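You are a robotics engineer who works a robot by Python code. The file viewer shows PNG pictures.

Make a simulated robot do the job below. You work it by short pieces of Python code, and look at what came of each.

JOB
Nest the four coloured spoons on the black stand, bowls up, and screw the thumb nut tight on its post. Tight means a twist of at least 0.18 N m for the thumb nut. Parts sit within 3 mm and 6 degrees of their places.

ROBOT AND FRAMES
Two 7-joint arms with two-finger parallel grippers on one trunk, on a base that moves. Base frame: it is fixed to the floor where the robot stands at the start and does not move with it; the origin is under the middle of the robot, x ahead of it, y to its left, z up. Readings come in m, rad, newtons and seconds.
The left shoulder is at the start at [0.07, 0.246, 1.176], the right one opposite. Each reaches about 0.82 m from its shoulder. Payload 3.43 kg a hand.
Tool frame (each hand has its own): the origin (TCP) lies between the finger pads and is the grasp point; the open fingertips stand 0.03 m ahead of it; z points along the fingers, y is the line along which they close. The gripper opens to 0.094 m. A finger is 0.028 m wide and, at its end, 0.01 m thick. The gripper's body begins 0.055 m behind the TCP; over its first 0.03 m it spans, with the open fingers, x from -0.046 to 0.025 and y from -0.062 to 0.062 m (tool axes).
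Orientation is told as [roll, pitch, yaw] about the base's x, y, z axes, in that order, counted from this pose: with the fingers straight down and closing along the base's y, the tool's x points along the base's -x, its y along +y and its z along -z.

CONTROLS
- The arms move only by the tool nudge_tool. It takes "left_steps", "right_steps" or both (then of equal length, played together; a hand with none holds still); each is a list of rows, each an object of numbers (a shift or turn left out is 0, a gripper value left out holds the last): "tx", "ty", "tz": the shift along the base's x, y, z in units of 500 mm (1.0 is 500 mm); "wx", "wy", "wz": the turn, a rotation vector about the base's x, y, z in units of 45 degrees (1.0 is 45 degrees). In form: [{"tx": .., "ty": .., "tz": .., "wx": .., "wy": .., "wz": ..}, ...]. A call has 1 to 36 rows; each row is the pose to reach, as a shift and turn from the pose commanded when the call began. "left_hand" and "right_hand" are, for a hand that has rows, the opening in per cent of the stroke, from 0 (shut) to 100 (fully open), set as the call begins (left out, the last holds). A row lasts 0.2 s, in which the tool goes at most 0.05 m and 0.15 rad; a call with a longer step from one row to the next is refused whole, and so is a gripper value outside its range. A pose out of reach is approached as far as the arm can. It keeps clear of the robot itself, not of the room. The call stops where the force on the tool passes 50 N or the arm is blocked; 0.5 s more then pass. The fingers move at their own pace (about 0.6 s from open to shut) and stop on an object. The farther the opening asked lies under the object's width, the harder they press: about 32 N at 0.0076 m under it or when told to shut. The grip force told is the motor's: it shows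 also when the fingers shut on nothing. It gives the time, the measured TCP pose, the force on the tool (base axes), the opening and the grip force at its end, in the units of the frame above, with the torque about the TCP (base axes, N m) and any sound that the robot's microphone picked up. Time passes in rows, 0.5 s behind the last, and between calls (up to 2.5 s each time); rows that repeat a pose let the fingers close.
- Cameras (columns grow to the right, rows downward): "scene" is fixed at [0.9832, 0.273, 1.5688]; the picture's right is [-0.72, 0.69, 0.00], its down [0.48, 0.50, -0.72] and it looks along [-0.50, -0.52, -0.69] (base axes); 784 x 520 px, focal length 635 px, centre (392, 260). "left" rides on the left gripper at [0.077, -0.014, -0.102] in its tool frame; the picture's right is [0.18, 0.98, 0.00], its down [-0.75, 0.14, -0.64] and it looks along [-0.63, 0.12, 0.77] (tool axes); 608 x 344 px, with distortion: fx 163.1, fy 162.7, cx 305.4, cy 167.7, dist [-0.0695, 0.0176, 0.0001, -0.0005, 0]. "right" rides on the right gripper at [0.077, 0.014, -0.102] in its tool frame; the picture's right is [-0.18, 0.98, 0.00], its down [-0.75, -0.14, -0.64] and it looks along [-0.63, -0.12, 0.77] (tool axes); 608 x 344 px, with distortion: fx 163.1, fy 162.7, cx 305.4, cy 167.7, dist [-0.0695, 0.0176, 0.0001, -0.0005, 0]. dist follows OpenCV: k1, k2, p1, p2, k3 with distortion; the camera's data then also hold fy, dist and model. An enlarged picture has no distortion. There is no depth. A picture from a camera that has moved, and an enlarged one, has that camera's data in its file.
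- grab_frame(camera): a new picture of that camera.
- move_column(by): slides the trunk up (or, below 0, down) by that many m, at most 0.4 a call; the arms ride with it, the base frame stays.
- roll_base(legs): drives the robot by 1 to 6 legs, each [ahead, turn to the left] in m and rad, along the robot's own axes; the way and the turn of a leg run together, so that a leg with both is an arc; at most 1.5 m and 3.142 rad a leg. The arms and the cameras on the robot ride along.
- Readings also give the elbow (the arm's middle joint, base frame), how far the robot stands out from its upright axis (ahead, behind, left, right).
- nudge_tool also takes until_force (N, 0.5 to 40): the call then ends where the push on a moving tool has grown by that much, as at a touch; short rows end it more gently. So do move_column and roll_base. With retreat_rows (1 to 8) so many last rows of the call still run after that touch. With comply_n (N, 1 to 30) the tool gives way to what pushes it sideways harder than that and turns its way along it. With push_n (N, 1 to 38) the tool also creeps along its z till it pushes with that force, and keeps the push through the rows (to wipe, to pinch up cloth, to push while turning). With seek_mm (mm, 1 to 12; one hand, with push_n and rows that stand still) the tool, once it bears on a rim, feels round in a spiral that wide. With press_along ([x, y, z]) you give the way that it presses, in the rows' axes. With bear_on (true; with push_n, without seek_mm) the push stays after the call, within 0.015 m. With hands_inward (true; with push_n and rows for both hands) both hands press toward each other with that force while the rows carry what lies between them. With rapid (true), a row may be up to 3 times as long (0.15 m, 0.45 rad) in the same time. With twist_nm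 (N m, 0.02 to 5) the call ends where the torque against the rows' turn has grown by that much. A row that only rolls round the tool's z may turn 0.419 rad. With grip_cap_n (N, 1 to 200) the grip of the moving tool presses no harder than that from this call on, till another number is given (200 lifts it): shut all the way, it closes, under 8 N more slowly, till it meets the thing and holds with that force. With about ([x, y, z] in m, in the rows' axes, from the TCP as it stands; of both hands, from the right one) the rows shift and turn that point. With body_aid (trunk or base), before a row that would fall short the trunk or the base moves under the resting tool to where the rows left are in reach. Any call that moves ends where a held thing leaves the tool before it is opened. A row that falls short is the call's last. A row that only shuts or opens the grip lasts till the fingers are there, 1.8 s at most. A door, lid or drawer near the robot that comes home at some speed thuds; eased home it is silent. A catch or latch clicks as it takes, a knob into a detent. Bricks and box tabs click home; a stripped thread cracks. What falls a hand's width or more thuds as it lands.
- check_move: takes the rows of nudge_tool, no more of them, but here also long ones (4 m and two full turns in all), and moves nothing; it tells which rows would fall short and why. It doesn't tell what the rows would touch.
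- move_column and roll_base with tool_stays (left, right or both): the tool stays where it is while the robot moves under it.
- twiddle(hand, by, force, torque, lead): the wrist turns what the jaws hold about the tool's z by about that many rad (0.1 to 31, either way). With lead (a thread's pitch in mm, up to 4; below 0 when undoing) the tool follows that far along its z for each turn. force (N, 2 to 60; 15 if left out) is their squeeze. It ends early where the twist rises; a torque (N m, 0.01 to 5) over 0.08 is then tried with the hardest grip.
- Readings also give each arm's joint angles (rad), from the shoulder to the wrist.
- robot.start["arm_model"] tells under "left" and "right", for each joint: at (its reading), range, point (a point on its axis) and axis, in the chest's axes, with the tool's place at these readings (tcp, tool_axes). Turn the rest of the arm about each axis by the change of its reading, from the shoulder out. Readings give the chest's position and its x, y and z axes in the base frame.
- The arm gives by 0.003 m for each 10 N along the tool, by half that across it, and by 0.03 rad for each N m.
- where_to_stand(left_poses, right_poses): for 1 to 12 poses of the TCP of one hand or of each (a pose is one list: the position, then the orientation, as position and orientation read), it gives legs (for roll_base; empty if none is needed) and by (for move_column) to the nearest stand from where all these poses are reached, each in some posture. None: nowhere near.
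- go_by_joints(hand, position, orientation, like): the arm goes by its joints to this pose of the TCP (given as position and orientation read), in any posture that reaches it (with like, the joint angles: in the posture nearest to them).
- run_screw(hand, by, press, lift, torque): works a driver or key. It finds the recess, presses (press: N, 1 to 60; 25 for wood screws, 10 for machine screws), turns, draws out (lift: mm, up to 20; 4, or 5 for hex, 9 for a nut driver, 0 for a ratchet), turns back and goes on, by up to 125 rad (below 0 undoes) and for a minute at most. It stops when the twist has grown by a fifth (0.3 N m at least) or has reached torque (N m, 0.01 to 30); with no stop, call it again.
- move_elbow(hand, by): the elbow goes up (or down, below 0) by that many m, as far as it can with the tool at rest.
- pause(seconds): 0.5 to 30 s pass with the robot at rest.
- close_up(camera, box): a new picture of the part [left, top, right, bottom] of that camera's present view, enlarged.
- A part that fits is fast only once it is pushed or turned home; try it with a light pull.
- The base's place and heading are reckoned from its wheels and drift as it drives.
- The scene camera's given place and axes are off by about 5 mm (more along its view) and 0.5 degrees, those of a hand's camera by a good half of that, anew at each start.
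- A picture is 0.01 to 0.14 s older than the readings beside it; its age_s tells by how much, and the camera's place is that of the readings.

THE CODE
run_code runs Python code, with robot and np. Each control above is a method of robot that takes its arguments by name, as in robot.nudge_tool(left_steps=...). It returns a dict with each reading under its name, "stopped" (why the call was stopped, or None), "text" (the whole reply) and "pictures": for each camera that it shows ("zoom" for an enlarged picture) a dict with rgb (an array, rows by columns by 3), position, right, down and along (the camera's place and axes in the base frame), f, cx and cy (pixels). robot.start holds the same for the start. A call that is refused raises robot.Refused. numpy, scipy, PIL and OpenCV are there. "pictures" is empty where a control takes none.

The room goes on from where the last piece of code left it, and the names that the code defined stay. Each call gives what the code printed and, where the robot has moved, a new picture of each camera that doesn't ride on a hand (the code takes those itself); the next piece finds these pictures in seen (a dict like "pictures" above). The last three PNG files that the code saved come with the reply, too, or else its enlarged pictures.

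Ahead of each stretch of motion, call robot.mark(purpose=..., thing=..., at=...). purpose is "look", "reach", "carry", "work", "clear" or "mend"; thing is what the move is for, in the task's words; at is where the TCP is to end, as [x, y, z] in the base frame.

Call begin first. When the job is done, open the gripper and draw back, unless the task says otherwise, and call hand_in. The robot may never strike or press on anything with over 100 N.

Request:
begin()

```text
The code runs in /workdir/runs/start0.
clock: 0.0
left_position: [0.5144, 0.042, 1.1681]
left_orientation: [0.0, 0.0, 0.001]
left_contact_force: [-0.8, 0.2, 0.0]
left_torque: [-0.02, 0.02, 0.0]
left_width: 0.0941
left_gripper_force: 0.0
left_joint angles: [2.574, 0.037, 0.668, 1.374, 0.099, -1.599, 1.14]
left_elbow: [0.2449, 0.2399, 1.4083]
right_position: [0.3438, -0.2488, 1.1774]
right_orientation: [-0.001, 0.001, 0.0]
right_contact_force: [-0.3, -0.3, 0.4]
right_torque: [0.01, -0.01, -0.01]
right_width: 0.0939
right_gripper_force: 0.0
right_joint angles: [2.96, 1.091, 0.73, 2.218, -0.206, -2.032, 1.578]
right_elbow: [0.1164, -0.4964, 1.3212]
trunk travel left (down, up): [-0.756, 0.084]
robot x, y, heading: [0.0002, 0.0031, 0.002]
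stands out: [0.572, 0.272, 0.314, 0.571]
chest position: [0.0005, 0.0003, 1.1749]
chest axes: [[1.0, 0.0, -0.0001], [0.0, 1.0, 0.0001], [0.0001, -0.0001, 1.0]]
at 0 s; pictures: scene
```

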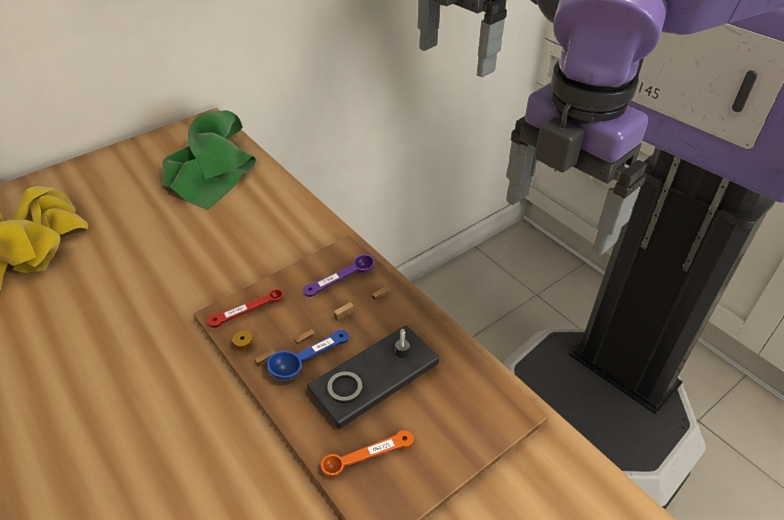

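```python
from PIL import Image
import cv2, json
print(robot.start.keys())
print({k:v for k,v in robot.start['pictures']['scene'].items() if k!='rgb'})
print(robot.start['arm_model'])
def sv(p,name):
    Image.fromarray(np.asarray(p['rgb']).astype(np.uint8)).save(name)
Z={}
r=robot.close_up(camera='scene',box=[190,230,470,490]); Z['all']=r['pictures']['zoom']; sv(Z['all'],'z_all.png')
print(r['text'], Z['all']['rgb'].shape)
for c in ['left','right']:
    r=robot.grab_frame(camera=c); Z[c+'0']=r['pictures'][c]; sv(Z[c+'0'],c+'0.png'); print({k:v for k,v in Z[c+'0'].items() if k!='rgb'})
```

```text
dict_keys(['stopped', 'text', 'clock', 'left_position', 'left_orientation', 'left_contact_force', 'left_torque', 'left_width', 'left_gripper_force', 'left_joint angles', 'left_elbow', 'right_position', 'right_orientation', 'right_contact_force', 'right_torque', 'right_width', 'right_gripper_force', 'right_joint angles', 'right_elbow', 'trunk travel left (down, up)', 'robot x, y, heading', 'stands out', 'chest position', 'chest axes', 'pictures', 'arm_model'])
{'position': array([0.9832, 0.273 , 1.5688]), 'right': array([-0.7207,  0.6932,  0.    ]), 'down': array([ 0.4793,  0.4983, -0.7225]), 'along': array([-0.5008, -0.5207, -0.6914]), 'f': 635.0, 'cx': 392.0, 'cy': 260.0, 'age_s': 0.105}
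{'left': {'at': [2.57436, 0.03718, 0.66829, 1.3734, 0.09879, -1.59837, 1.139], 'range': [[-1.15192, 2.96706], [-0.40143, 2.56563], [-2.56563, 2.56563], [0.03491, 2.51327], [-2.86234, 2.86234], [-2.86234, 2.86234], [-3.00197, 3.00197]], 'point': [[0.0699, 0.1772, 0.0001], [0.0699, 0.2464, 0.0], [0.1165, 0.2497, 0.0733], [0.2453, 0.2389, 0.2322], [0.339, 0.1793, 0.2345], [0.5134, 0.0429, 0.1824], [0.5134, 0.0429, 0.1274]], 'axis': [[0.0, -1.0, 0.0001], [-0.8435, 0.0001, 0.5372], [-0.5368, -0.0373, -0.8429], [0.5069, 0.7843, -0.3576], [-0.7666, 0.5999, 0.229], [-0.7866, -0.3623, 0.4999], [-0.0004, 0.0002, 1.0]], 'slides': [False, False, False, False, False, False, False], 'tcp': [0.5135, 0.0429, -0.0076], 'tool_axes': [[-1.0, -0.0001, -0.0004], [-0.0001, 1.0, -0.0002], [0.0004, -0.0002, -1.0]]}, 'right': {'at': [2.96008, 1.09153, 0.73025, 2.21796, -0.20543, -2.03087, 1.5776], 'range': [[-1.15192, 2.96706], [-0.40143, 2.56563], [-2.56563, 2.56563], [0.03491, 2.51327], [-2.86234, 2.86234], [-2.86234, 2.86234], [-3.00197, 3.00197]], 'point': [[0.0699, -0.1769, 0.0001], [0.0699, -0.2461, 0.0001], [0.0771, -0.3232, 0.0395], [0.1189, -0.4939, 0.1448], [0.2021, -0.4258, 0.1725], [0.3431, -0.2483, 0.1915], [0.3431, -0.2483, 0.1365]], 'axis': [[0.0, -1.0, 0.0001], [0.9836, 0.0, -0.1804], [0.0832, -0.8872, 0.4537], [-0.5369, 0.3437, 0.7705], [0.6196, 0.7805, 0.0836], [0.8662, 0.0067, -0.4996], [0.0006, 0.0006, -1.0]], 'slides': [False, False, False, False, False, False, False], 'tcp': [0.3432, -0.2482, 0.0015], 'tool_axes': [[-1.0, -0.0006, -0.0006], [-0.0006, 1.0, 0.0006], [0.0006, 0.0006, -1.0]]}}
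2.00 times; it has an f, cx and cy of its own (520, 784, 3)
{'position': array([0.436 , 0.0296, 1.2715]), 'right': array([-0.1853,  0.9827,  0.001 ]), 'down': array([0.7542, 0.1416, 0.6412]), 'along': array([ 0.6299,  0.1196, -0.7675]), 'f': 163.1, 'cx': 305.4, 'cy': 167.7, 'fy': 162.7, 'dist': array([-0.0695,  0.0176,  0.0001, -0.0005,  0.    ]), 'model': 'radial', 'age_s': 0.027}
{'position': array([ 0.2657, -0.2331,  1.2794]), 'right': array([0.1851, 0.9827, 0.0014]), 'down': array([ 0.7535, -0.1428,  0.6419]), 'along': array([ 0.631 , -0.1177, -0.7669]), 'f': 163.1, 'cx': 305.4, 'cy': 167.7, 'fy': 162.7, 'dist': array([-0.0695,  0.0176,  0.0001, -0.0005,  0.    ]), 'model': 'radial', 'age_s': 0.043}
at 0 s; pictures: z_all.png, left0.png, right0.png
```

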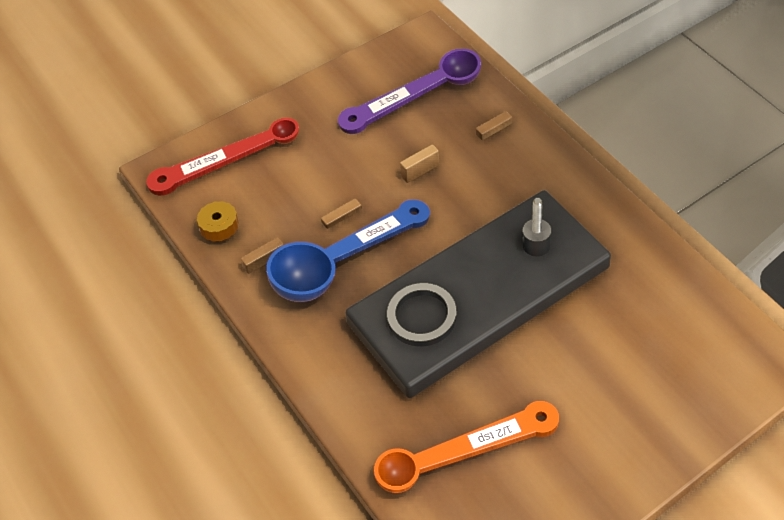

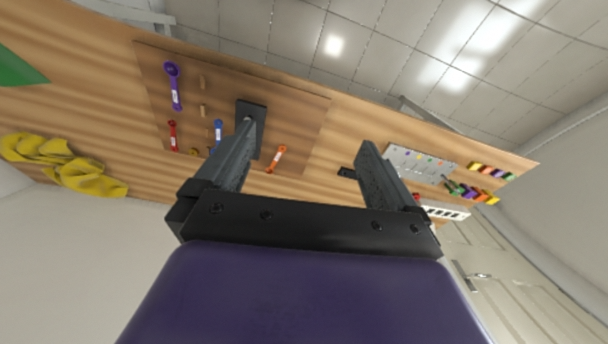

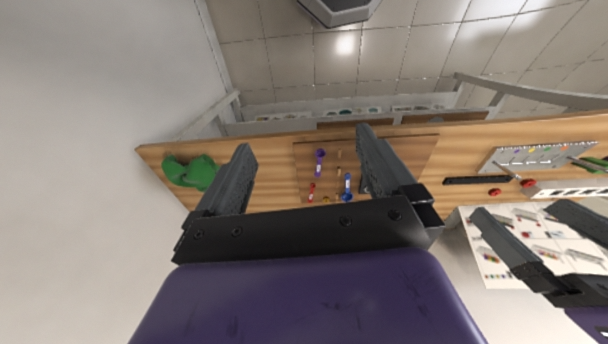

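```python
def zoom(cam,box,name):
    r=robot.close_up(camera=cam,box=[int(b) for b in box]); p=r['pictures']['zoom']; Z[name]=p; sv(p,name+'.png'); print(name,r['text'],p['rgb'].shape,p['f'],p['cx'],p['cy']); return p
zoom('scene',[300,318,450,430],'s_stand')
zoom('scene',[222,305,362,398],'s_blue')
zoom('scene',[305,408,425,488],'s_orange')
print({k:v for k,v in Z['s_stand'].items() if k!='rgb'})
```

```text
s_stand 4.64 times; it has an f, cx and cy of its own (520, 784, 3) 2948.4 470.9 -269.3
s_blue 5.59 times; it has an f, cx and cy of its own (520, 784, 3) 3550.7 951.1 -251.6
s_orange 6.50 times; it has an f, cx and cy of its own (520, 784, 3) 4127.7 567.5 -962.0
{'position': array([0.9832, 0.273 , 1.5688]), 'right': array([-0.7207,  0.6932,  0.    ]), 'down': array([ 0.4793,  0.4983, -0.7225]), 'along': array([-0.5008, -0.5207, -0.6914]), 'f': 2948.4, 'cx': 470.9, 'cy': -269.3, 'age_s': 0.105}
at 0 s; pictures: s_stand.png, s_blue.png, s_orange.png
```

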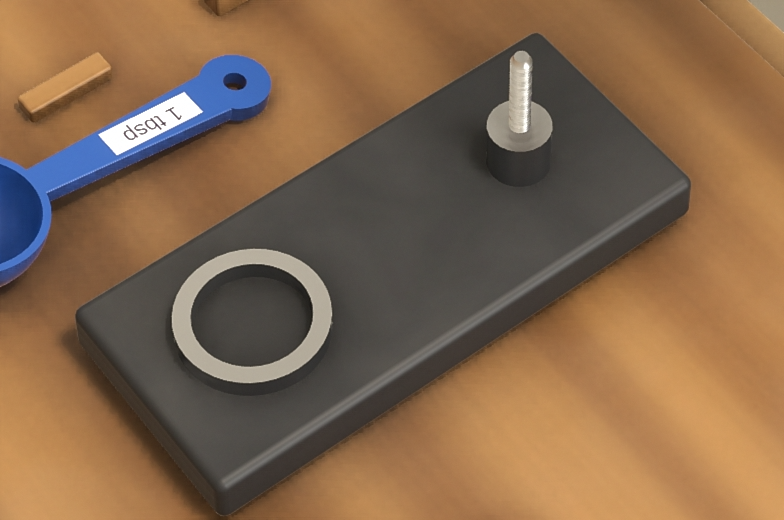

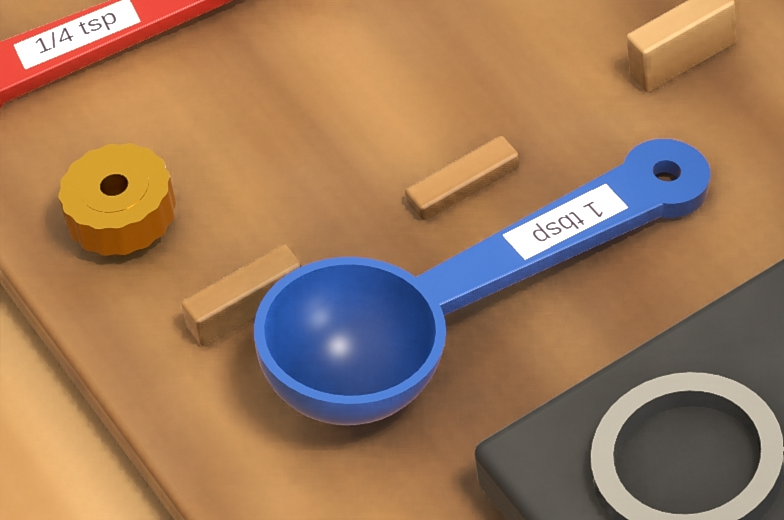

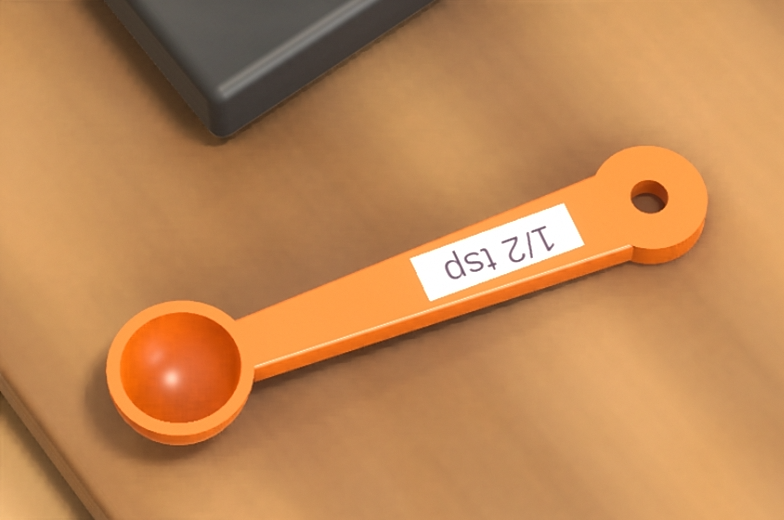

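```python
zoom('scene',[195,275,315,355],'s_red')
zoom('scene',[285,245,405,325],'s_purple')
zoom('left',[130,40,330,180],'l_all')
```

```text
s_red 6.50 times; it has an f, cx and cy of its own (520, 784, 3) 4127.7 1282.5 -97.5
s_purple 6.50 times; it has an f, cx and cy of its own (520, 784, 3) 4127.7 697.5 97.5
l_all 2.30 times; it has an f, cx and cy of its own (346, 608, 3) 374.6 490.2 315.5
at 0 s; pictures: s_red.png, s_purple.png, l_all.png
```

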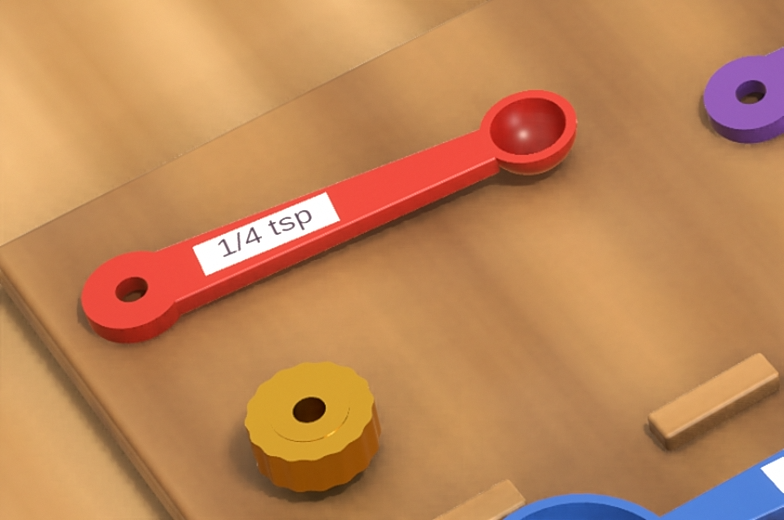

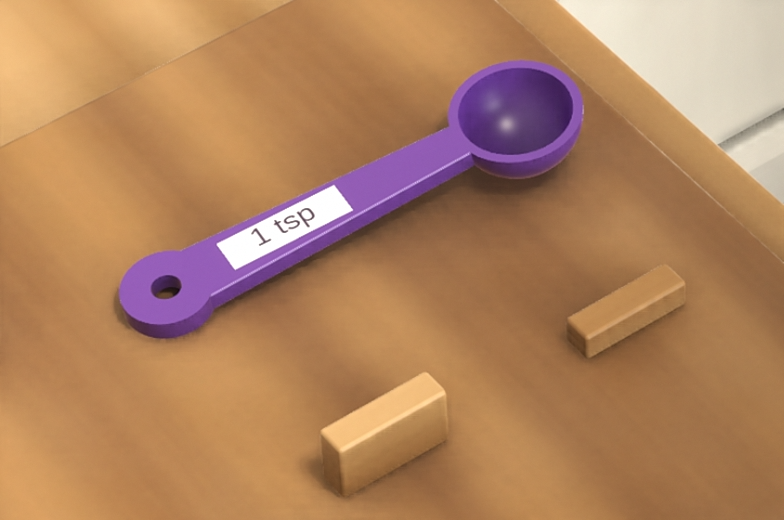

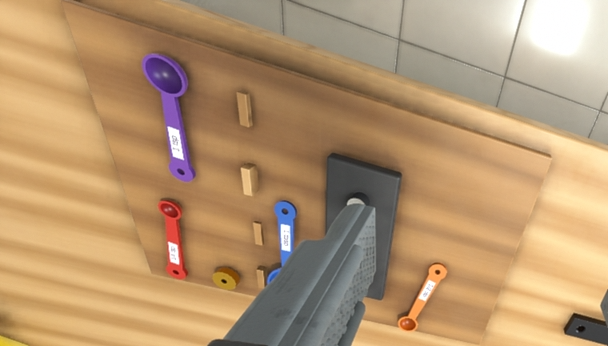

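```python
zoom('left',[140,55,250,117],'l_a')
zoom('left',[150,105,300,185],'l_b')
zoom('right',[285,140,395,205],'r_a')
```

```text
l_a 4.97 times; it has an f, cx and cy of its own (346, 608, 3) 811.4 884.1 602.0
l_b 3.82 times; it has an f, cx and cy of its own (346, 608, 3) 622.6 628.4 265.0
r_a 5.18 times; it has an f, cx and cy of its own (346, 608, 3) 845.6 118.9 147.2
at 0 s; pictures: l_a.png, l_b.png, r_a.png
```

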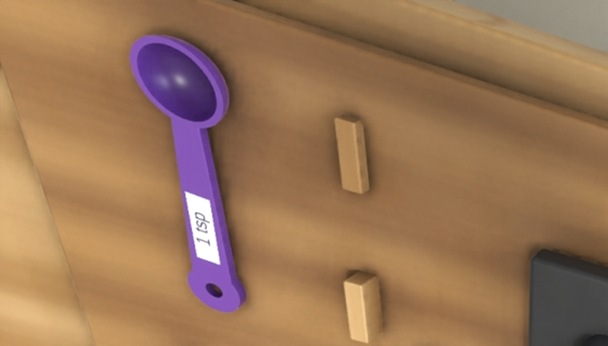

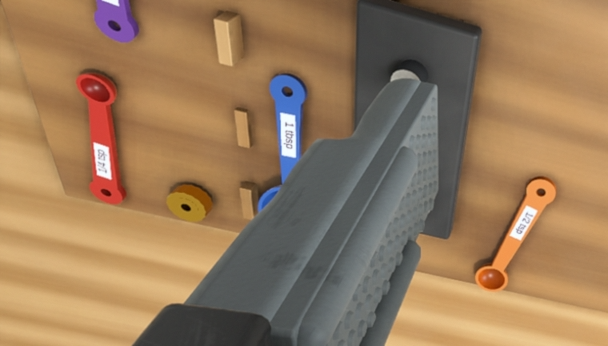

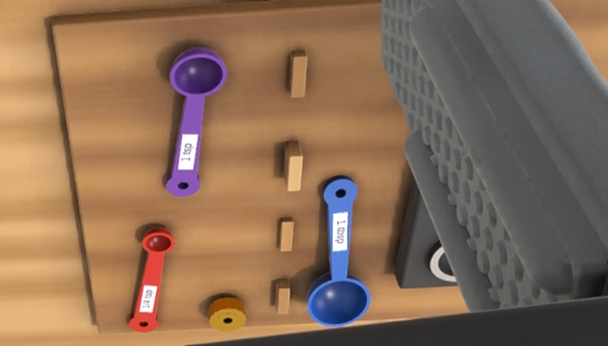

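```python
def ray(p,uv):
    d=np.array(p['along'])+np.array(p['right'])*(uv[0]-p['cx'])/p['f']+np.array(p['down'])*(uv[1]-p['cy'])/p.get('fy',p['f'])
    return np.array(p['position'],float), d/np.linalg.norm(d)
def proj(p,X):
    v=np.array(X)-p['position']; z=v@p['along']
    return np.stack([p['cx']+p['f']*(v@p['right'])/z, p['cy']+p.get('fy',p['f'])*(v@p['down'])/z],-1)
def tri(obs):
    A=np.zeros((3,3));b=np.zeros(3);R=[]
    for n,uv in obs:
        o,d=ray(Z[n],uv);M=np.eye(3)-np.outer(d,d);A+=M;b+=M@o;R.append((o,M))
    X=np.linalg.solve(A,b)
    return X,[round(float(np.linalg.norm(M@(X-o)))*1000,1) for o,M in R]
def atz(n,uv,z):
    o,d=ray(Z[n],uv);return o+d*(z-o[2])/d[2]
np.set_printoptions(precision=4,suppress=True,linewidth=160)
print({k:v for k,v in Z['l_a'].items() if k!='rgb'})
OB={
'purple_hole':[('s_purple',(166,286)),('l_a',(214,290)),('r_a',(183,185.5))],
'purple_bowl':[('s_purple',(516,112)),('l_a',(177,81)),('r_a',(198,74))],
'red_hole':[('s_red',(131.5,289)),('l_b',(106,192.5)),('r_a',(143.5,324))],
'red_bowl':[('s_red',(529,126)),('l_b',(96,88)),('r_a',(158,241))],
'blue_hole':[('s_blue',(667,170.5)),('l_b',(287,91)),('r_a',(340.5,193.5))],
'blue_bowl':[('s_blue',(349.5,330)),('r_a',(338,302))],
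'nut':[('s_red',(309,410)),('l_b',(186,207.5)),('r_a',(227.5,320.5))],
'orange_hole':[('s_orange',(649.5,196.5)),('l_b',(540.5,192))],
'orange_bowl':[('s_orange',(180.5,367)),('l_b',(491,279))],
'blk1':[('s_purple',(626,298)),('l_a',(349,156)),('r_a',(298.5,76))],
'blk2':[('s_purple',(384,412)),('l_b',(222,43)),('r_a',(294.5,172))],
}
for k,o in OB.items():
    print(k,*tri(o), '| s+l',*tri(o[:2]), '| s+r', *tri([o[0],o[-1]]))
```

```text
{'position': array([0.436 , 0.0296, 1.2715]), 'right': array([-0.1853,  0.9827,  0.001 ]), 'down': array([0.7542, 0.1416, 0.6412]), 'along': array([ 0.6299,  0.1196, -0.7675]), 'f': 811.4, 'cx': 884.1, 'cy': 602.0, 'age_s': 0.027}
purple_hole [ 0.6242 -0.2612  0.8917] [11.5, 9.3, 2.3] | s+l [ 0.6246 -0.2633  0.8908] [10.4, 10.4] | s+r [ 0.6236 -0.2644  0.8964] [6.6, 6.6]
purple_bowl [ 0.5353 -0.2415  0.9009] [11.5, 9.2, 2.4] | s+l [ 0.5353 -0.2442  0.899 ] [10.3, 10.3] | s+r [ 0.5352 -0.2446  0.9059] [6.6, 6.6]
red_hole [ 0.7567 -0.3085  0.8902] [11.4, 9.0, 2.5] | s+l [ 0.7573 -0.3102  0.8901] [10.2, 10.2] | s+r [ 0.7557 -0.3114  0.8945] [6.8, 6.8]
red_bowl [ 0.6681 -0.2843  0.8943] [11.9, 9.3, 2.7] | s+l [ 0.6687 -0.2865  0.8935] [10.6, 10.6] | s+r [ 0.6674 -0.2873  0.899 ] [7.0, 7.0]
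blue_hole [ 0.648  -0.1642  0.8927] [10.6, 9.4, 1.3] | s+l [ 0.6484 -0.1647  0.8928] [10.0, 10.0] | s+r [ 0.6474 -0.1683  0.8965] [5.6, 5.6]
blue_bowl [ 0.7371 -0.1742  0.9091] [5.7, 5.7] | s+l [ 0.7371 -0.1742  0.9091] [5.7, 5.7] | s+r [ 0.7371 -0.1742  0.9091] [5.7, 5.7]
nut [ 0.7513 -0.247   0.9001] [10.9, 9.0, 2.1] | s+l [ 0.7519 -0.2479  0.9005] [9.9, 9.9] | s+r [ 0.7503 -0.2504  0.904 ] [6.3, 6.3]
orange_hole [0.6943 0.0053 0.8943] [9.0, 9.0] | s+l [0.6943 0.0053 0.8943] [9.0, 9.0] | s+r [0.6943 0.0053 0.8943] [9.0, 9.0]
orange_bowl [ 0.7801 -0.0252  0.9001] [8.9, 8.9] | s+l [ 0.7801 -0.0252  0.9001] [8.9, 8.9] | s+r [ 0.7801 -0.0252  0.9001] [8.9, 8.9]
blk1 [ 0.5524 -0.1859  0.8936] [11.4, 9.8, 1.8] | s+l [ 0.5529 -0.1868  0.8937] [10.6, 10.6] | s+r [ 0.5519 -0.1901  0.8982] [6.2, 6.2]
blk2 [ 0.6179 -0.1931  0.9009] [10.7, 8.6, 2.3] | s+l [ 0.6186 -0.194   0.9012] [9.6, 9.6] | s+r [ 0.6171 -0.1968  0.9046] [6.2, 6.2]
at 0 s; pictures: none, as the robot has not moved
```

```python
zoom('scene',[480,120,690,260],'s_lhand')
zoom('scene',[400,0,530,86],'s_rhand')
zoom('right',[170,100,450,260],'r_fing')
for n,uv,z in [('post_top',(520.5,56),0.945),('shoulder',(519.5,125.5),0.915),('ring',(252,315.5),0.902),('c1',(537,34),0.897),('c2',(690,183),0.897),('c3',(220,487),0.897),('c4',(77,316),0.897)]:
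    print(n,atz('s_stand',uv,z))
Z['scene0']=robot.start['pictures']['scene']
for uv in [(217,109),(400,270),(560,417),(668,515)]: print('edge',atz('scene0',uv,0.88))
d=np.radians
poses=[[0.695,-0.169,0.925,0,0,d(-6)],[0.58,-0.25,0.92,0,0,d(167)],[0.74,-0.01,0.92,0,0,d(-20)],[0.712,-0.296,0.92,0,0,d(165)],[0.752,-0.247,0.92,0,0,0],[0.665,-0.085,0.945,0,0,d(-7)],[0.62,-0.08,0.97,0,0,0],[0.74,-0.01,1.0,0,0,d(-20)]]
print(robot.where_to_stand(right_poses=poses))
```

```text
s_lhand 3.71 times; it has an f, cx and cy of its own (520, 784, 3) 2358.7 -324.9 520.0
s_rhand 6.03 times; it has an f, cx and cy of its own (520, 784, 3) 3829.8 -48.2 1568.0
r_fing 2.03 times; it has an f, cx and cy of its own (346, 608, 3) 330.7 292.9 145.7
post_top [ 0.611  -0.0943  0.945 ]
shoulder [ 0.6112 -0.0941  0.915 ]
ring [ 0.7018 -0.1051  0.902 ]
c1 [ 0.5729 -0.1252  0.897 ]
c2 [ 0.5805 -0.0559  0.897 ]
c3 [ 0.7407 -0.0732  0.897 ]
c4 [ 0.7342 -0.1409  0.897 ]
edge [ 0.4315 -0.8276  0.88  ]
edge [ 0.4909 -0.2211  0.88  ]
edge [0.5296 0.1035 0.88  ]
edge [0.547  0.2595 0.88  ]
{'stopped': None, 'text': 'legs: [[0.0, 0.321], [0.2372, 0.0], [0.0, -0.321]]\nby: 0.0', 'legs': [[0.0, 0.321], [0.2372, 0.0], [0.0, -0.321]], 'by': 0.0, 'pictures': {}}
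at 0 s; pictures: scene, s_lhand.png, s_rhand.png, r_fing.png
```

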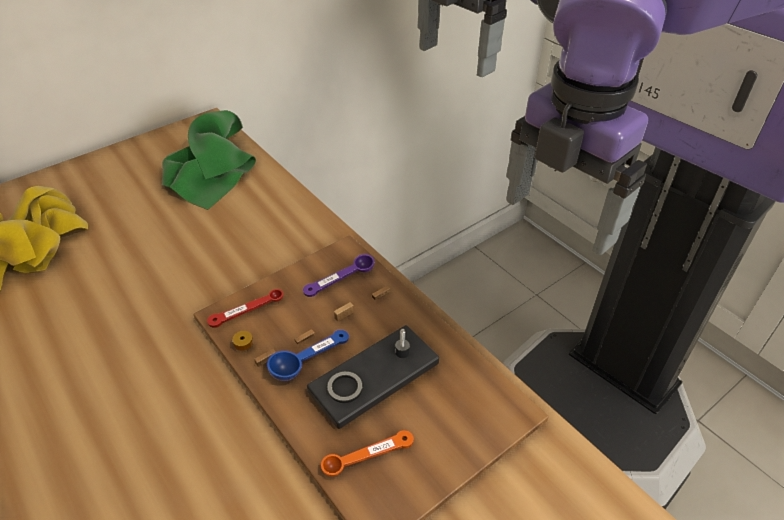

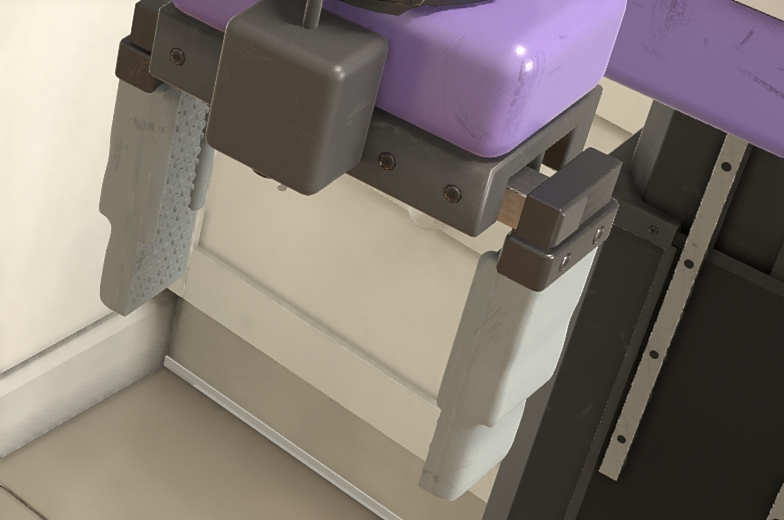

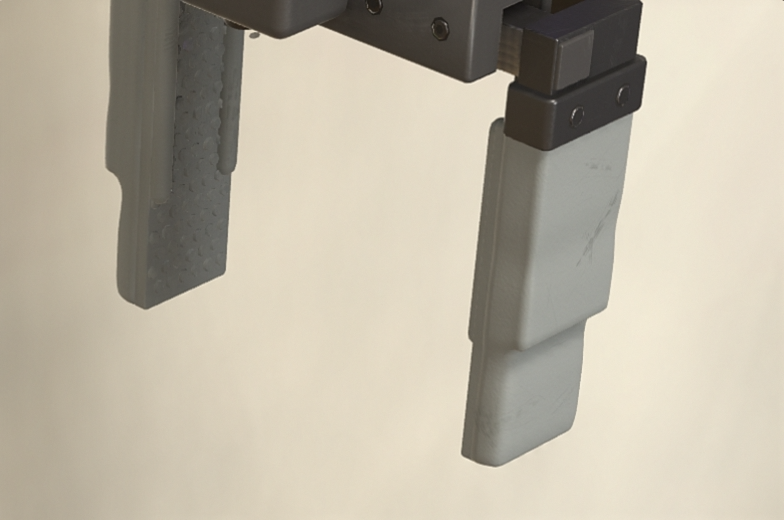

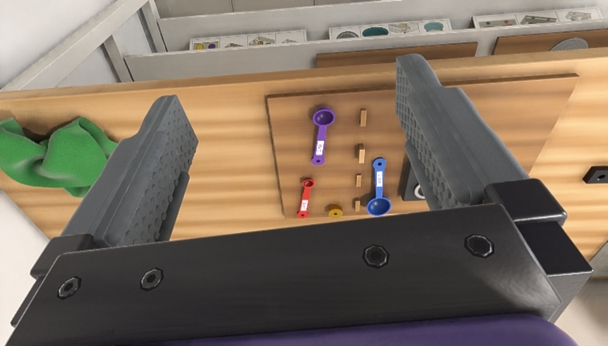

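```python
from scipy.spatial.transform import Rotation as Rot
from scipy.optimize import least_squares
AM=robot.start['arm_model']
def fk(side,q):
    m=AM[side];R=np.eye(3);t=np.zeros(3);pts=[]
    for i in range(7):
        p=np.array(m['point'][i]);a=np.array(m['axis'][i]);a=a/np.linalg.norm(a)
        pts.append(R@p+t)
        Ri=Rot.from_rotvec(a*(q[i]-m['at'][i])).as_matrix()
        t=R@(p-Ri@p)+t;R=R@Ri
    return R@np.array(m['tcp'])+t, R@np.array(m['tool_axes']).T, np.array(pts)
R0=np.diag([-1.,1,-1])
def rpy2R(o): return Rot.from_euler('xyz',o).as_matrix()@R0
def R2rpy(R): return Rot.from_matrix(R@R0).as_euler('xyz')
def ik(side,p,R,q0,chest):
    lo,hi=np.array(AM[side]['range']).T
    def f(q):
        a,B,_=fk(side,q);return np.r_[(a+chest-p)*10,Rot.from_matrix(B@R.T).as_rotvec(),0.003*(q-q0)]
    s=least_squares(f,np.clip(q0,lo+.03,hi-.03),bounds=(lo+.02,hi-.02));return s.x,np.linalg.norm(s.fun[:3])*100,np.linalg.norm(s.fun[3:6])
q0=np.array(robot.start['right_joint angles'])
for fx,dz in [(0.14,0),(0.18,0),(0.2,0),(0.18,-0.08),(0.18,0.06)]:
    print('fwd',fx,dz)
    for P in poses:
        qq=q0.copy();qq[6]-=P[5]
        q,e,er=ik('right',np.array(P[:3]),rpy2R(P[3:]),qq,np.array([fx,0,1.175+dz]));print(np.round(P,2),np.round(q,2),round(e,1),round(er,3))
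for uv in [(507,362),(545,331),(705,445),(700,465),(665,505),(680,385)]: print('base',uv,atz('scene0',uv,0.2),atz('scene0',uv,0.1),atz('scene0',uv,0.3))
zoom('right',[150,0,608,200],'r_under')
zoom('scene',[490,310,784,510],'s_base')
```

```text
fwd 0.14 0
[ 0.7  -0.17  0.92  0.    0.   -0.1 ] [ 1.97  0.49  0.83  1.52 -0.78 -1.28  1.24] 0.0 0.0
[ 0.58 -0.25  0.92  0.    0.    2.91] [ 2.18  0.94  0.68  2.05 -1.06 -1.28 -1.64] 0.0 0.0
[ 0.74 -0.01  0.92  0.    0.   -0.35] [ 1.8  -0.04  0.86  0.94 -0.52 -1.39  1.5 ] 0.0 0.0
[ 0.71 -0.3   0.92  0.    0.    2.88] [ 1.98  0.71  0.76  1.44 -0.79 -1.31 -2.01] 0.0 0.0
[ 0.75 -0.25  0.92  0.    0.    0.  ] [ 1.89  0.51  0.81  1.22 -0.68 -1.34  0.87] 0.0 0.0
[ 0.66 -0.08  0.94  0.    0.   -0.12] [ 2.02  0.33  0.88  1.57 -0.74 -1.28  1.44] 0.0 0.0
[ 0.62 -0.08  0.97  0.    0.    0.  ] [ 2.12  0.39  0.9   1.77 -0.75 -1.28  1.44] 0.0 0.0
[ 0.74 -0.01  1.    0.    0.   -0.35] [ 1.94 -0.02  0.91  0.97 -0.41 -1.54  1.55] 0.0 0.0
fwd 0.18 0
[ 0.7  -0.17  0.92  0.    0.   -0.1 ] [ 2.03  0.57  0.81  1.71 -0.87 -1.25  1.35] 0.0 0.0
[ 0.58 -0.25  0.92  0.    0.    2.91] [ 2.24  1.04  0.63  2.21 -1.13 -1.31 -1.55] 0.0 0.0
[ 0.74 -0.01  0.92  0.    0.   -0.35] [ 1.88  0.04  0.88  1.21 -0.62 -1.3   1.62] 0.0 0.0
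[ 0.71 -0.3   0.92  0.    0.    2.88] [ 2.06  0.82  0.73  1.64 -0.88 -1.29 -1.91] 0.0 0.0
[ 0.75 -0.25  0.92  0.    0.    0.  ] [ 1.96  0.62  0.79  1.46 -0.79 -1.3   0.97] 0.0 0.0
[ 0.66 -0.08  0.94  0.    0.   -0.12] [ 2.06  0.39  0.88  1.75 -0.8  -1.24  1.55] 0.0 0.0
[ 0.62 -0.08  0.97  0.    0.    0.  ] [ 2.17  0.44  0.9   1.93 -0.8  -1.25  1.54] 0.0 0.0
[ 0.74 -0.01  1.    0.    0.   -0.35] [ 2.02  0.07  0.93  1.23 -0.49 -1.45  1.65] 0.0 0.0
fwd 0.2 0
[ 0.7  -0.17  0.92  0.    0.   -0.1 ] [ 2.05  0.61  0.81  1.8  -0.91 -1.24  1.4 ] 0.0 0.0
[ 0.58 -0.25  0.92  0.    0.    2.91] [ 2.27  1.09  0.6   2.28 -1.17 -1.33 -1.51] 0.0 0.0
[ 0.74 -0.01  0.92  0.    0.   -0.35] [ 1.91  0.08  0.89  1.32 -0.66 -1.27  1.68] 0.0 0.0
[ 0.71 -0.3   0.92  0.    0.    2.88] [ 2.09  0.87  0.71  1.74 -0.93 -1.29 -1.87] 0.0 0.0
[ 0.75 -0.25  0.92  0.    0.    0.  ] [ 2.    0.67  0.78  1.56 -0.83 -1.28  1.02] 0.0 0.0
[ 0.66 -0.08  0.94  0.    0.   -0.12] [ 2.09  0.41  0.88  1.83 -0.84 -1.22  1.6 ] 0.0 0.0
[ 0.62 -0.08  0.97  0.    0.    0.  ] [ 2.19  0.46  0.9   2.   -0.83 -1.23  1.59] 0.0 0.0
[ 0.74 -0.01  1.    0.    0.   -0.35] [ 2.06  0.11  0.93  1.34 -0.52 -1.42  1.7 ] 0.0 0.0
fwd 0.18 -0.08
[ 0.7  -0.17  0.92  0.    0.   -0.1 ] [ 2.18  0.6   0.85  1.73 -0.69 -1.42  1.36] 0.0 0.0
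[ 0.58 -0.25  0.92  0.    0.    2.91] [ 2.45  1.08  0.66  2.23 -0.87 -1.52 -1.54] 0.0 0.0
[ 0.74 -0.01  0.92  0.    0.   -0.35] [ 2.02  0.07  0.93  1.23 -0.49 -1.45  1.65] 0.0 0.0
[ 0.71 -0.3   0.92  0.    0.    2.88] [ 2.22  0.85  0.76  1.66 -0.74 -1.49 -1.87] 0.0 0.0
[ 0.75 -0.25  0.92  0.    0.    0.  ] [ 2.11  0.65  0.82  1.48 -0.66 -1.48  1.01] 0.0 0.0
[ 0.66 -0.08  0.94  0.    0.   -0.12] [ 2.22  0.41  0.92  1.75 -0.61 -1.4   1.54] 0.0 0.0
[ 0.62 -0.08  0.97  0.    0.    0.  ] [ 2.33  0.46  0.94  1.91 -0.57 -1.41  1.51] 0.0 0.0
[ 0.74 -0.01  1.    0.    0.   -0.35] [ 2.15  0.07  0.96  1.18 -0.33 -1.63  1.68] 0.0 0.0
fwd 0.18 0.06
[ 0.7  -0.17  0.92  0.    0.   -0.1 ] [ 1.9   0.53  0.79  1.65 -0.98 -1.13  1.33] 0.0 0.0
[ 0.58 -0.25  0.92  0.    0.    2.91] [ 2.06  0.98  0.63  2.14 -1.31 -1.16 -1.55] 0.0 0.0
[ 0.74 -0.01  0.92  0.    0.   -0.35] [ 1.76  0.01  0.84  1.14 -0.69 -1.21  1.58] 0.0 0.0
[ 0.71 -0.3   0.92  0.    0.    2.88] [ 1.92  0.77  0.71  1.59 -0.97 -1.15 -1.96] 0.0 0.0
[ 0.75 -0.25  0.92  0.    0.    0.  ] [ 1.84  0.58  0.77  1.39 -0.86 -1.17  0.92] 0.0 0.0
[ 0.66 -0.08  0.94  0.    0.   -0.12] [ 1.94  0.35  0.85  1.71 -0.94 -1.13  1.55] 0.0 0.0
[ 0.62 -0.08  0.97  0.    0.    0.  ] [ 2.03  0.41  0.87  1.9  -0.97 -1.15  1.57] 0.0 0.0
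[ 0.74 -0.01  1.    0.    0.   -0.35] [ 1.92  0.05  0.89  1.22 -0.59 -1.34  1.63] 0.0 0.0
base (507, 362) [ 0.0435 -0.2612  0.2   ] [-0.0252 -0.3002  0.1   ] [ 0.1121 -0.2222  0.3   ]
base (545, 331) [-0.1174 -0.2552  0.2   ] [-0.1978 -0.2938  0.1   ] [-0.037  -0.2166  0.3   ]
base (705, 445) [-0.1041  0.2216  0.2   ] [-0.1835  0.2179  0.1   ] [-0.0247  0.2254  0.3   ]
base (700, 465) [-0.0466  0.2381  0.2   ] [-0.1218  0.2355  0.1   ] [0.0287 0.2406 0.3   ]
base (665, 505) [0.1004 0.2301 0.2   ] [0.0359 0.2269 0.1   ] [0.1649 0.2332 0.3   ]
base (680, 385) [-0.2209  0.0953  0.2   ] [-0.3089  0.0823  0.1   ] [-0.1329  0.1083  0.3   ]
r_under 1.28 times; it has an f, cx and cy of its own (346, 608, 3) 208.3 212.4 266.0
s_base 2.60 times; it has an f, cx and cy of its own (520, 784, 3) 1651.1 -235.2 -130.0
at 0 s; pictures: r_under.png, s_base.png
```

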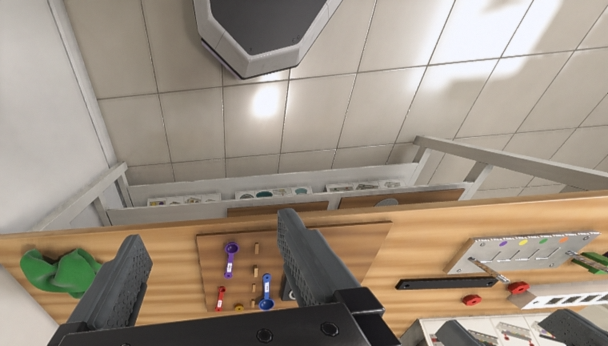

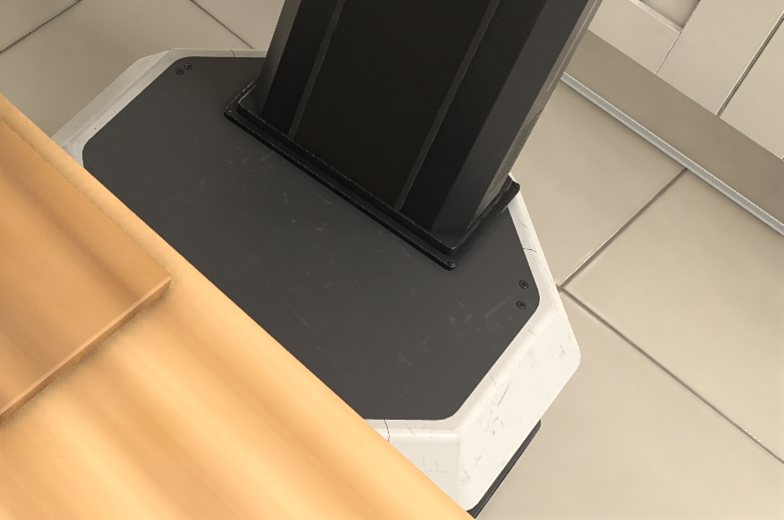

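```python
LOG=[]
def show(r,s='right'):
    LOG.append({k:v for k,v in r.items() if k!='pictures'})
    print('t',r.get('clock'),'stop',r['stopped'],'pos',r[s+'_position'],'ori',r[s+'_orientation'],'F',r[s+'_contact_force'],'T',r[s+'_torque'],'w',r[s+'_width'],'gf',r[s+'_gripper_force'])
robot.mark(purpose='reach',thing='blue spoon (1 tbsp)',at=[0.524,-0.249,1.177])
r=robot.roll_base(legs=[[0.18,0.0]]);print(r['text']);show(r)
for c in ['left','right']:
    g=robot.grab_frame(camera=c); Z[c+'1']=g['pictures'][c]; sv(Z[c+'1'],c+'1.png'); print({k:v for k,v in Z[c+'1'].items() if k!='rgb'})
```

```text
clock: 2.2
left_position: [0.6929, 0.0424, 1.1684]
left_orientation: [0.0, -0.002, 0.002]
left_contact_force: [-0.2, 0.1, 0.4]
left_torque: [0.01, -0.01, 0.01]
left_width: 0.0941
left_gripper_force: 0.2
left_joint angles: [2.574, 0.037, 0.668, 1.374, 0.099, -1.599, 1.14]
left_elbow: [0.4236, 0.2379, 1.4072]
right_position: [0.5229, -0.2471, 1.1775]
right_orientation: [-0.001, -0.001, 0.002]
right_contact_force: [0.1, 0.1, -0.3]
right_torque: [0.0, -0.05, 0.04]
right_width: 0.0939
right_gripper_force: 0.1
right_joint angles: [2.96, 1.091, 0.73, 2.218, -0.206, -2.032, 1.578]
right_elbow: [0.2974, -0.4943, 1.3207]
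trunk travel left (down, up): [-0.756, 0.084]
robot x, y, heading: [0.1816, -0.0034, 0.003]
stands out: [0.57, 0.272, 0.314, 0.571]
chest position: [0.1788, -0.0003, 1.1771]
chest axes: [[1.0, 0.0008, 0.0009], [-0.0008, 1.0, 0.0001], [-0.0009, -0.0001, 1.0]]
t 2.2 stop None pos [0.5229, -0.2471, 1.1775] ori [-0.001, -0.001, 0.002] F [0.1, 0.1, -0.3] T [0.0, -0.05, 0.04] w 0.0939 gf 0.1
{'position': array([0.6155, 0.0304, 1.2726]), 'right': array([-0.1846,  0.9828, -0.    ]), 'down': array([0.7532, 0.1415, 0.6424]), 'along': array([ 0.6314,  0.1187, -0.7663]), 'f': 163.1, 'cx': 305.4, 'cy': 167.7, 'fy': 162.7, 'dist': array([-0.0695,  0.0176,  0.0001, -0.0005,  0.    ]), 'model': 'radial', 'age_s': 0.041}
{'position': array([ 0.4435, -0.2325,  1.2792]), 'right': array([0.1809, 0.9835, 0.0006]), 'down': array([ 0.7538, -0.139 ,  0.6422]), 'along': array([ 0.6316, -0.1158, -0.7666]), 'f': 163.1, 'cx': 305.4, 'cy': 167.7, 'fy': 162.7, 'dist': array([-0.0695,  0.0176,  0.0001, -0.0005,  0.    ]), 'model': 'radial', 'age_s': 0.023}
at 2 s; pictures: scene, left1.png, right1.png
```

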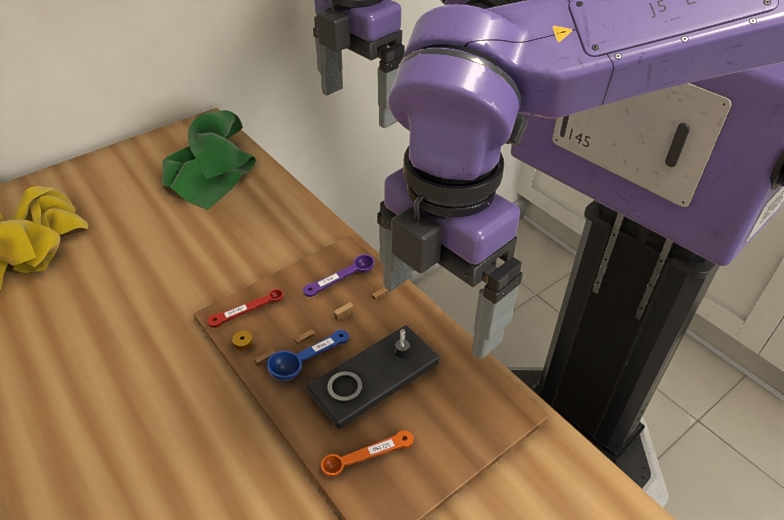

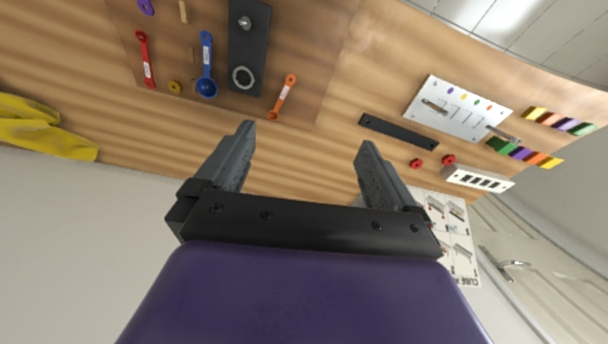

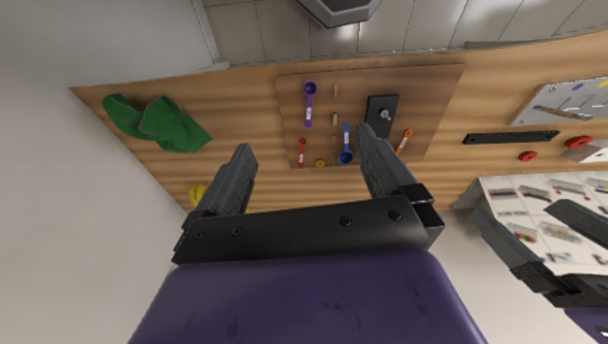

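```python
def projraw(p,X):
    v=np.atleast_2d(np.array(X,float))-p['position']; z=v@p['along']; x=v@p['right']/z; y=v@p['down']/z
    if 'dist' in p:
        k1,k2,p1,p2,k3=p['dist'];r2=x*x+y*y;s=1+k1*r2+k2*r2*r2
        x,y=x*s+2*p1*x*y+p2*(r2+2*x*x), y*s+p1*(r2+2*y*y)+2*p2*x*y
    return np.stack([p['cx']+p['f']*x,p['cy']+p.get('fy',p['f'])*y],-1)
zoom('left',[125,0,245,105],'l1_a')
zoom('left',[195,5,315,125],'l1_b')
zoom('right',[285,78,420,172],'r1_a')
```

```text
l1_a 2.97 times; it has an f, cx and cy of its own (346, 608, 3) 484.6 682.5 536.0
l1_b 2.62 times; it has an f, cx and cy of its own (346, 608, 3) 427.8 445.3 458.2
r1_a 3.49 times; it has an f, cx and cy of its own (346, 608, 3) 569.2 130.0 329.9
at 2 s; pictures: l1_a.png, l1_b.png, r1_a.png
```

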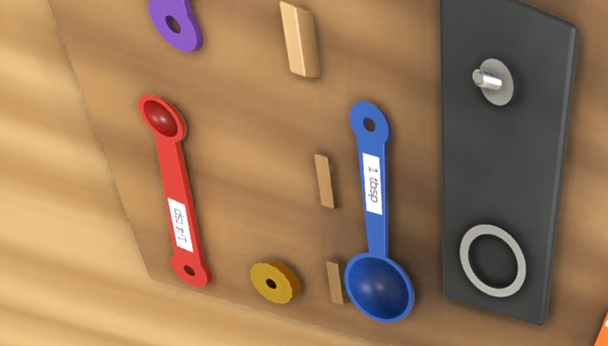

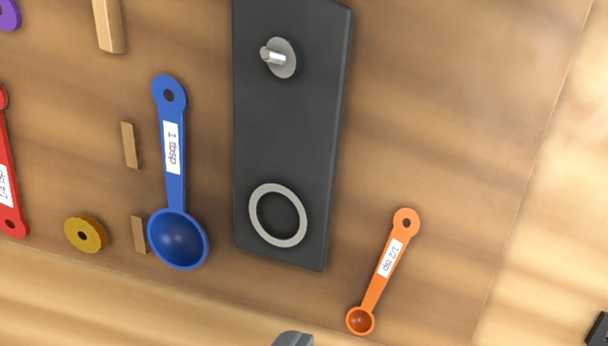

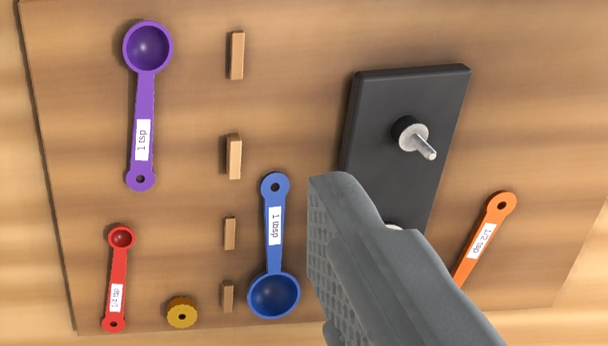

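```python
OB.pop('blk1');OB.pop('blk2')
OB['purple_hole']+=[('l1_a',(173,24)),('r1_a',(140,178.5))]
OB['purple_bowl']+=[('r1_a',(147.5,48))]
OB['red_hole']+=[('l1_a',(189,270.5)),('r1_a',(113.5,324))]
OB['red_bowl']+=[('l1_a',(160.5,118)),('r1_a',(121.5,238.5))]
OB['blue_hole']+=[('l1_a',(369.5,125)),('r1_a',(275,187))]
OB['blue_bowl']+=[('l1_a',(379.5,288)),('r1_a',(273.5,296))]
OB['nut']+=[('l1_a',(271.5,284)),('r1_a',(182,316.5))]
OB['orange_hole']+=[('l1_b',(406.5,222.5)),('r1_a',(502,205.5))]
OB['orange_bowl']+=[('l1_b',(360.5,321))]
OB['shoulder']=[('s_stand',(519.5,125.5)),('l1_a',(495.5,82)),('r1_a',(413.5,138))]
OB['post_top']=[('s_stand',(520.5,55)),('l1_a',(476,76)),('r1_a',(433,156.5))]
OB['ring']=[('s_stand',(252,315.5)),('l1_a',(493,261.5))]
def camof(n): return {'s':'scene','l':'left','r':'right'}[n[0]]
def shotkey(n): return camof(n)+str(np.round(Z[n]['position'],4).tolist())
def Rc(p): 
    M=np.array([p['right'],p['down'],p['along']]).T;u,s,vt=np.linalg.svd(M);return u@vt
CAL={'scene':np.zeros(6),'left':np.zeros(6),'right':np.zeros(6)};SH={}
def camc(n,CALx=None,SHx=None):
    CALx=CAL if CALx is None else CALx;SHx=SH if SHx is None else SHx
    p=Z[n];c=CALx[camof(n)]+SHx.get(shotkey(n),np.zeros(6));R=Rc(p)
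    R2=R@Rot.from_rotvec(c[3:]).as_matrix()
    q=dict(p);q.update(position=p['position']+R@c[:3],right=R2[:,0],down=R2[:,1],along=R2[:,2]);return q
PT={}
def BA(verbose=True,extra=None):
    names=sorted({o[0] for v in OB.values() for o in v});keys=sorted({shotkey(n) for n in names if camof(n)!='scene'});pts=[k for k in OB if len(OB[k])>1]
    x0=np.r_[np.concatenate([CAL[c] for c in CAL]),np.concatenate([SH.get(k,np.zeros(6)) for k in keys]),np.concatenate([PT[k] if k in PT else tri([o[:2] for o in OB[k]])[0] for k in pts])]
    def un(x):
        C={c:x[6*i:6*i+6] for i,c in enumerate(CAL)};S={k:x[18+6*i:24+6*i] for i,k in enumerate(keys)};o=18+6*len(keys)
        return C,S,{k:x[o+3*i:o+3*i+3] for i,k in enumerate(pts)}
    def f(x):
        C,S,P=un(x);cs={n:camc(n,C,S) for n in names};res=[]
        for k in pts:
            for o in OB[k]: res.append((proj(cs[o[0]],P[k])-o[1])/(o[2] if len(o)>2 else 0.8))
        res.append(C['scene']/np.array([.005,.005,.01,.009,.009,.009]))
        for c in ['left','right']: res.append(C[c]/np.array([.003,.003,.005,.005,.005,.005]))
        for k in keys: res.append(S[k]/np.array([.0009]*3+[.0018]*3))
        if extra: res.append(extra(C,S,P))
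        return np.concatenate(res)
    s=least_squares(f,x0,x_scale=1e-3,loss='soft_l1',f_scale=2.0);C,S,P=un(s.x);CAL.update(C);SH.update(S);PT.update(P)
    cov=np.linalg.inv(s.jac.T@s.jac);sC,sS,sP=un(np.sqrt(np.diag(cov)))
    if verbose:
        print('cost',s.cost,len(s.fun)-len(x0))
        for c in CAL: print(c,np.round(CAL[c]*1000,1),'+-',np.round(sC[c]*1000,1))
        for k in pts: print(k,PT[k],np.round(sP[k]*1000,1),[round(float(np.linalg.norm(proj(camc(o[0]),PT[k])-o[1])),1) for o in OB[k]])
BA()
def spooninfo():
    for c,a,b in [(c,c+'_hole',c+'_bowl') for c in ['blue','purple','orange','red']]+[('stand','shoulder','ring')]:
        v=PT[b]-PT[a];print(c,'L',round(np.linalg.norm(v)*1000,1),'Lxy',round(np.linalg.norm(v[:2])*1000,1),'head',round(np.degrees(np.arctan2(v[1],v[0])),2),'tilt',round(np.degrees(np.arcsin(v[2]/np.linalg.norm(v))),2))
spooninfo()
```

```text
cost 10.00859433752304 60
scene [  2.7   2.5  -2.1 -10.6   8.7  -2.9] +- [3.6 3.8 4.9 4.4 4.1 4. ]
left [-1.9  0.7  0.2  0.3 -3.  -3. ] +- [2.3 2.3 3.3 3.6 3.8 3.4]
right [ 0.3 -0.6 -1.7 -0.9  3.2 -0.5] +- [2.5 2.4 3.3 3.7 3.9 3.4]
purple_hole [ 0.6244 -0.2564  0.8896] [3.2 2.8 3.8] [0.2, 0.4, 0.3, 0.3, 0.6]
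purple_bowl [ 0.5357 -0.2369  0.8981] [3.  2.7 3.8] [0.3, 0.5, 0.4, 0.4]
red_hole [ 0.7564 -0.3033  0.8889] [3.5 3.  3.9] [0.2, 0.3, 0.0, 0.5, 0.1]
red_bowl [ 0.6684 -0.2793  0.893 ] [3.2 2.9 3.8] [0.3, 1.0, 0.8, 0.5, 1.0]
blue_hole [ 0.6488 -0.1593  0.8901] [3.1 2.7 3.7] [0.2, 0.4, 0.6, 0.7, 0.5]
blue_bowl [ 0.7385 -0.1652  0.9041] [3.3 2.7 3.7] [0.2, 0.2, 0.7, 0.3]
nut [ 0.7513 -0.2419  0.8987] [3.4 2.8 3.8] [0.1, 0.3, 0.3, 0.2, 0.3]
orange_hole [0.6959 0.0102 0.8891] [3.2 2.7 3.6] [0.1, 0.3, 0.3, 0.3]
orange_bowl [ 0.7815 -0.0205  0.8962] [3.3 2.8 3.7] [0.0, 0.3, 0.3]
shoulder [ 0.6155 -0.0753  0.9174] [3.  2.6 3.5] [0.2, 0.2, 0.3]
post_top [ 0.6153 -0.0757  0.9477] [3.  2.5 3.4] [0.5, 0.4, 0.8]
ring [ 0.7059 -0.085   0.907 ] [3.2 2.7 3.6] [0.1, 0.2]
blue L 91.0 Lxy 90.0 head -3.78 tilt 8.82
purple L 91.2 Lxy 90.8 head 167.65 tilt 5.34
orange L 91.3 Lxy 91.0 head -19.69 tilt 4.44
red L 91.3 Lxy 91.2 head 164.75 tilt 2.56
stand L 91.6 Lxy 91.0 head -6.15 tilt -6.56
at 2 s; pictures: none, as the robot has not moved
```

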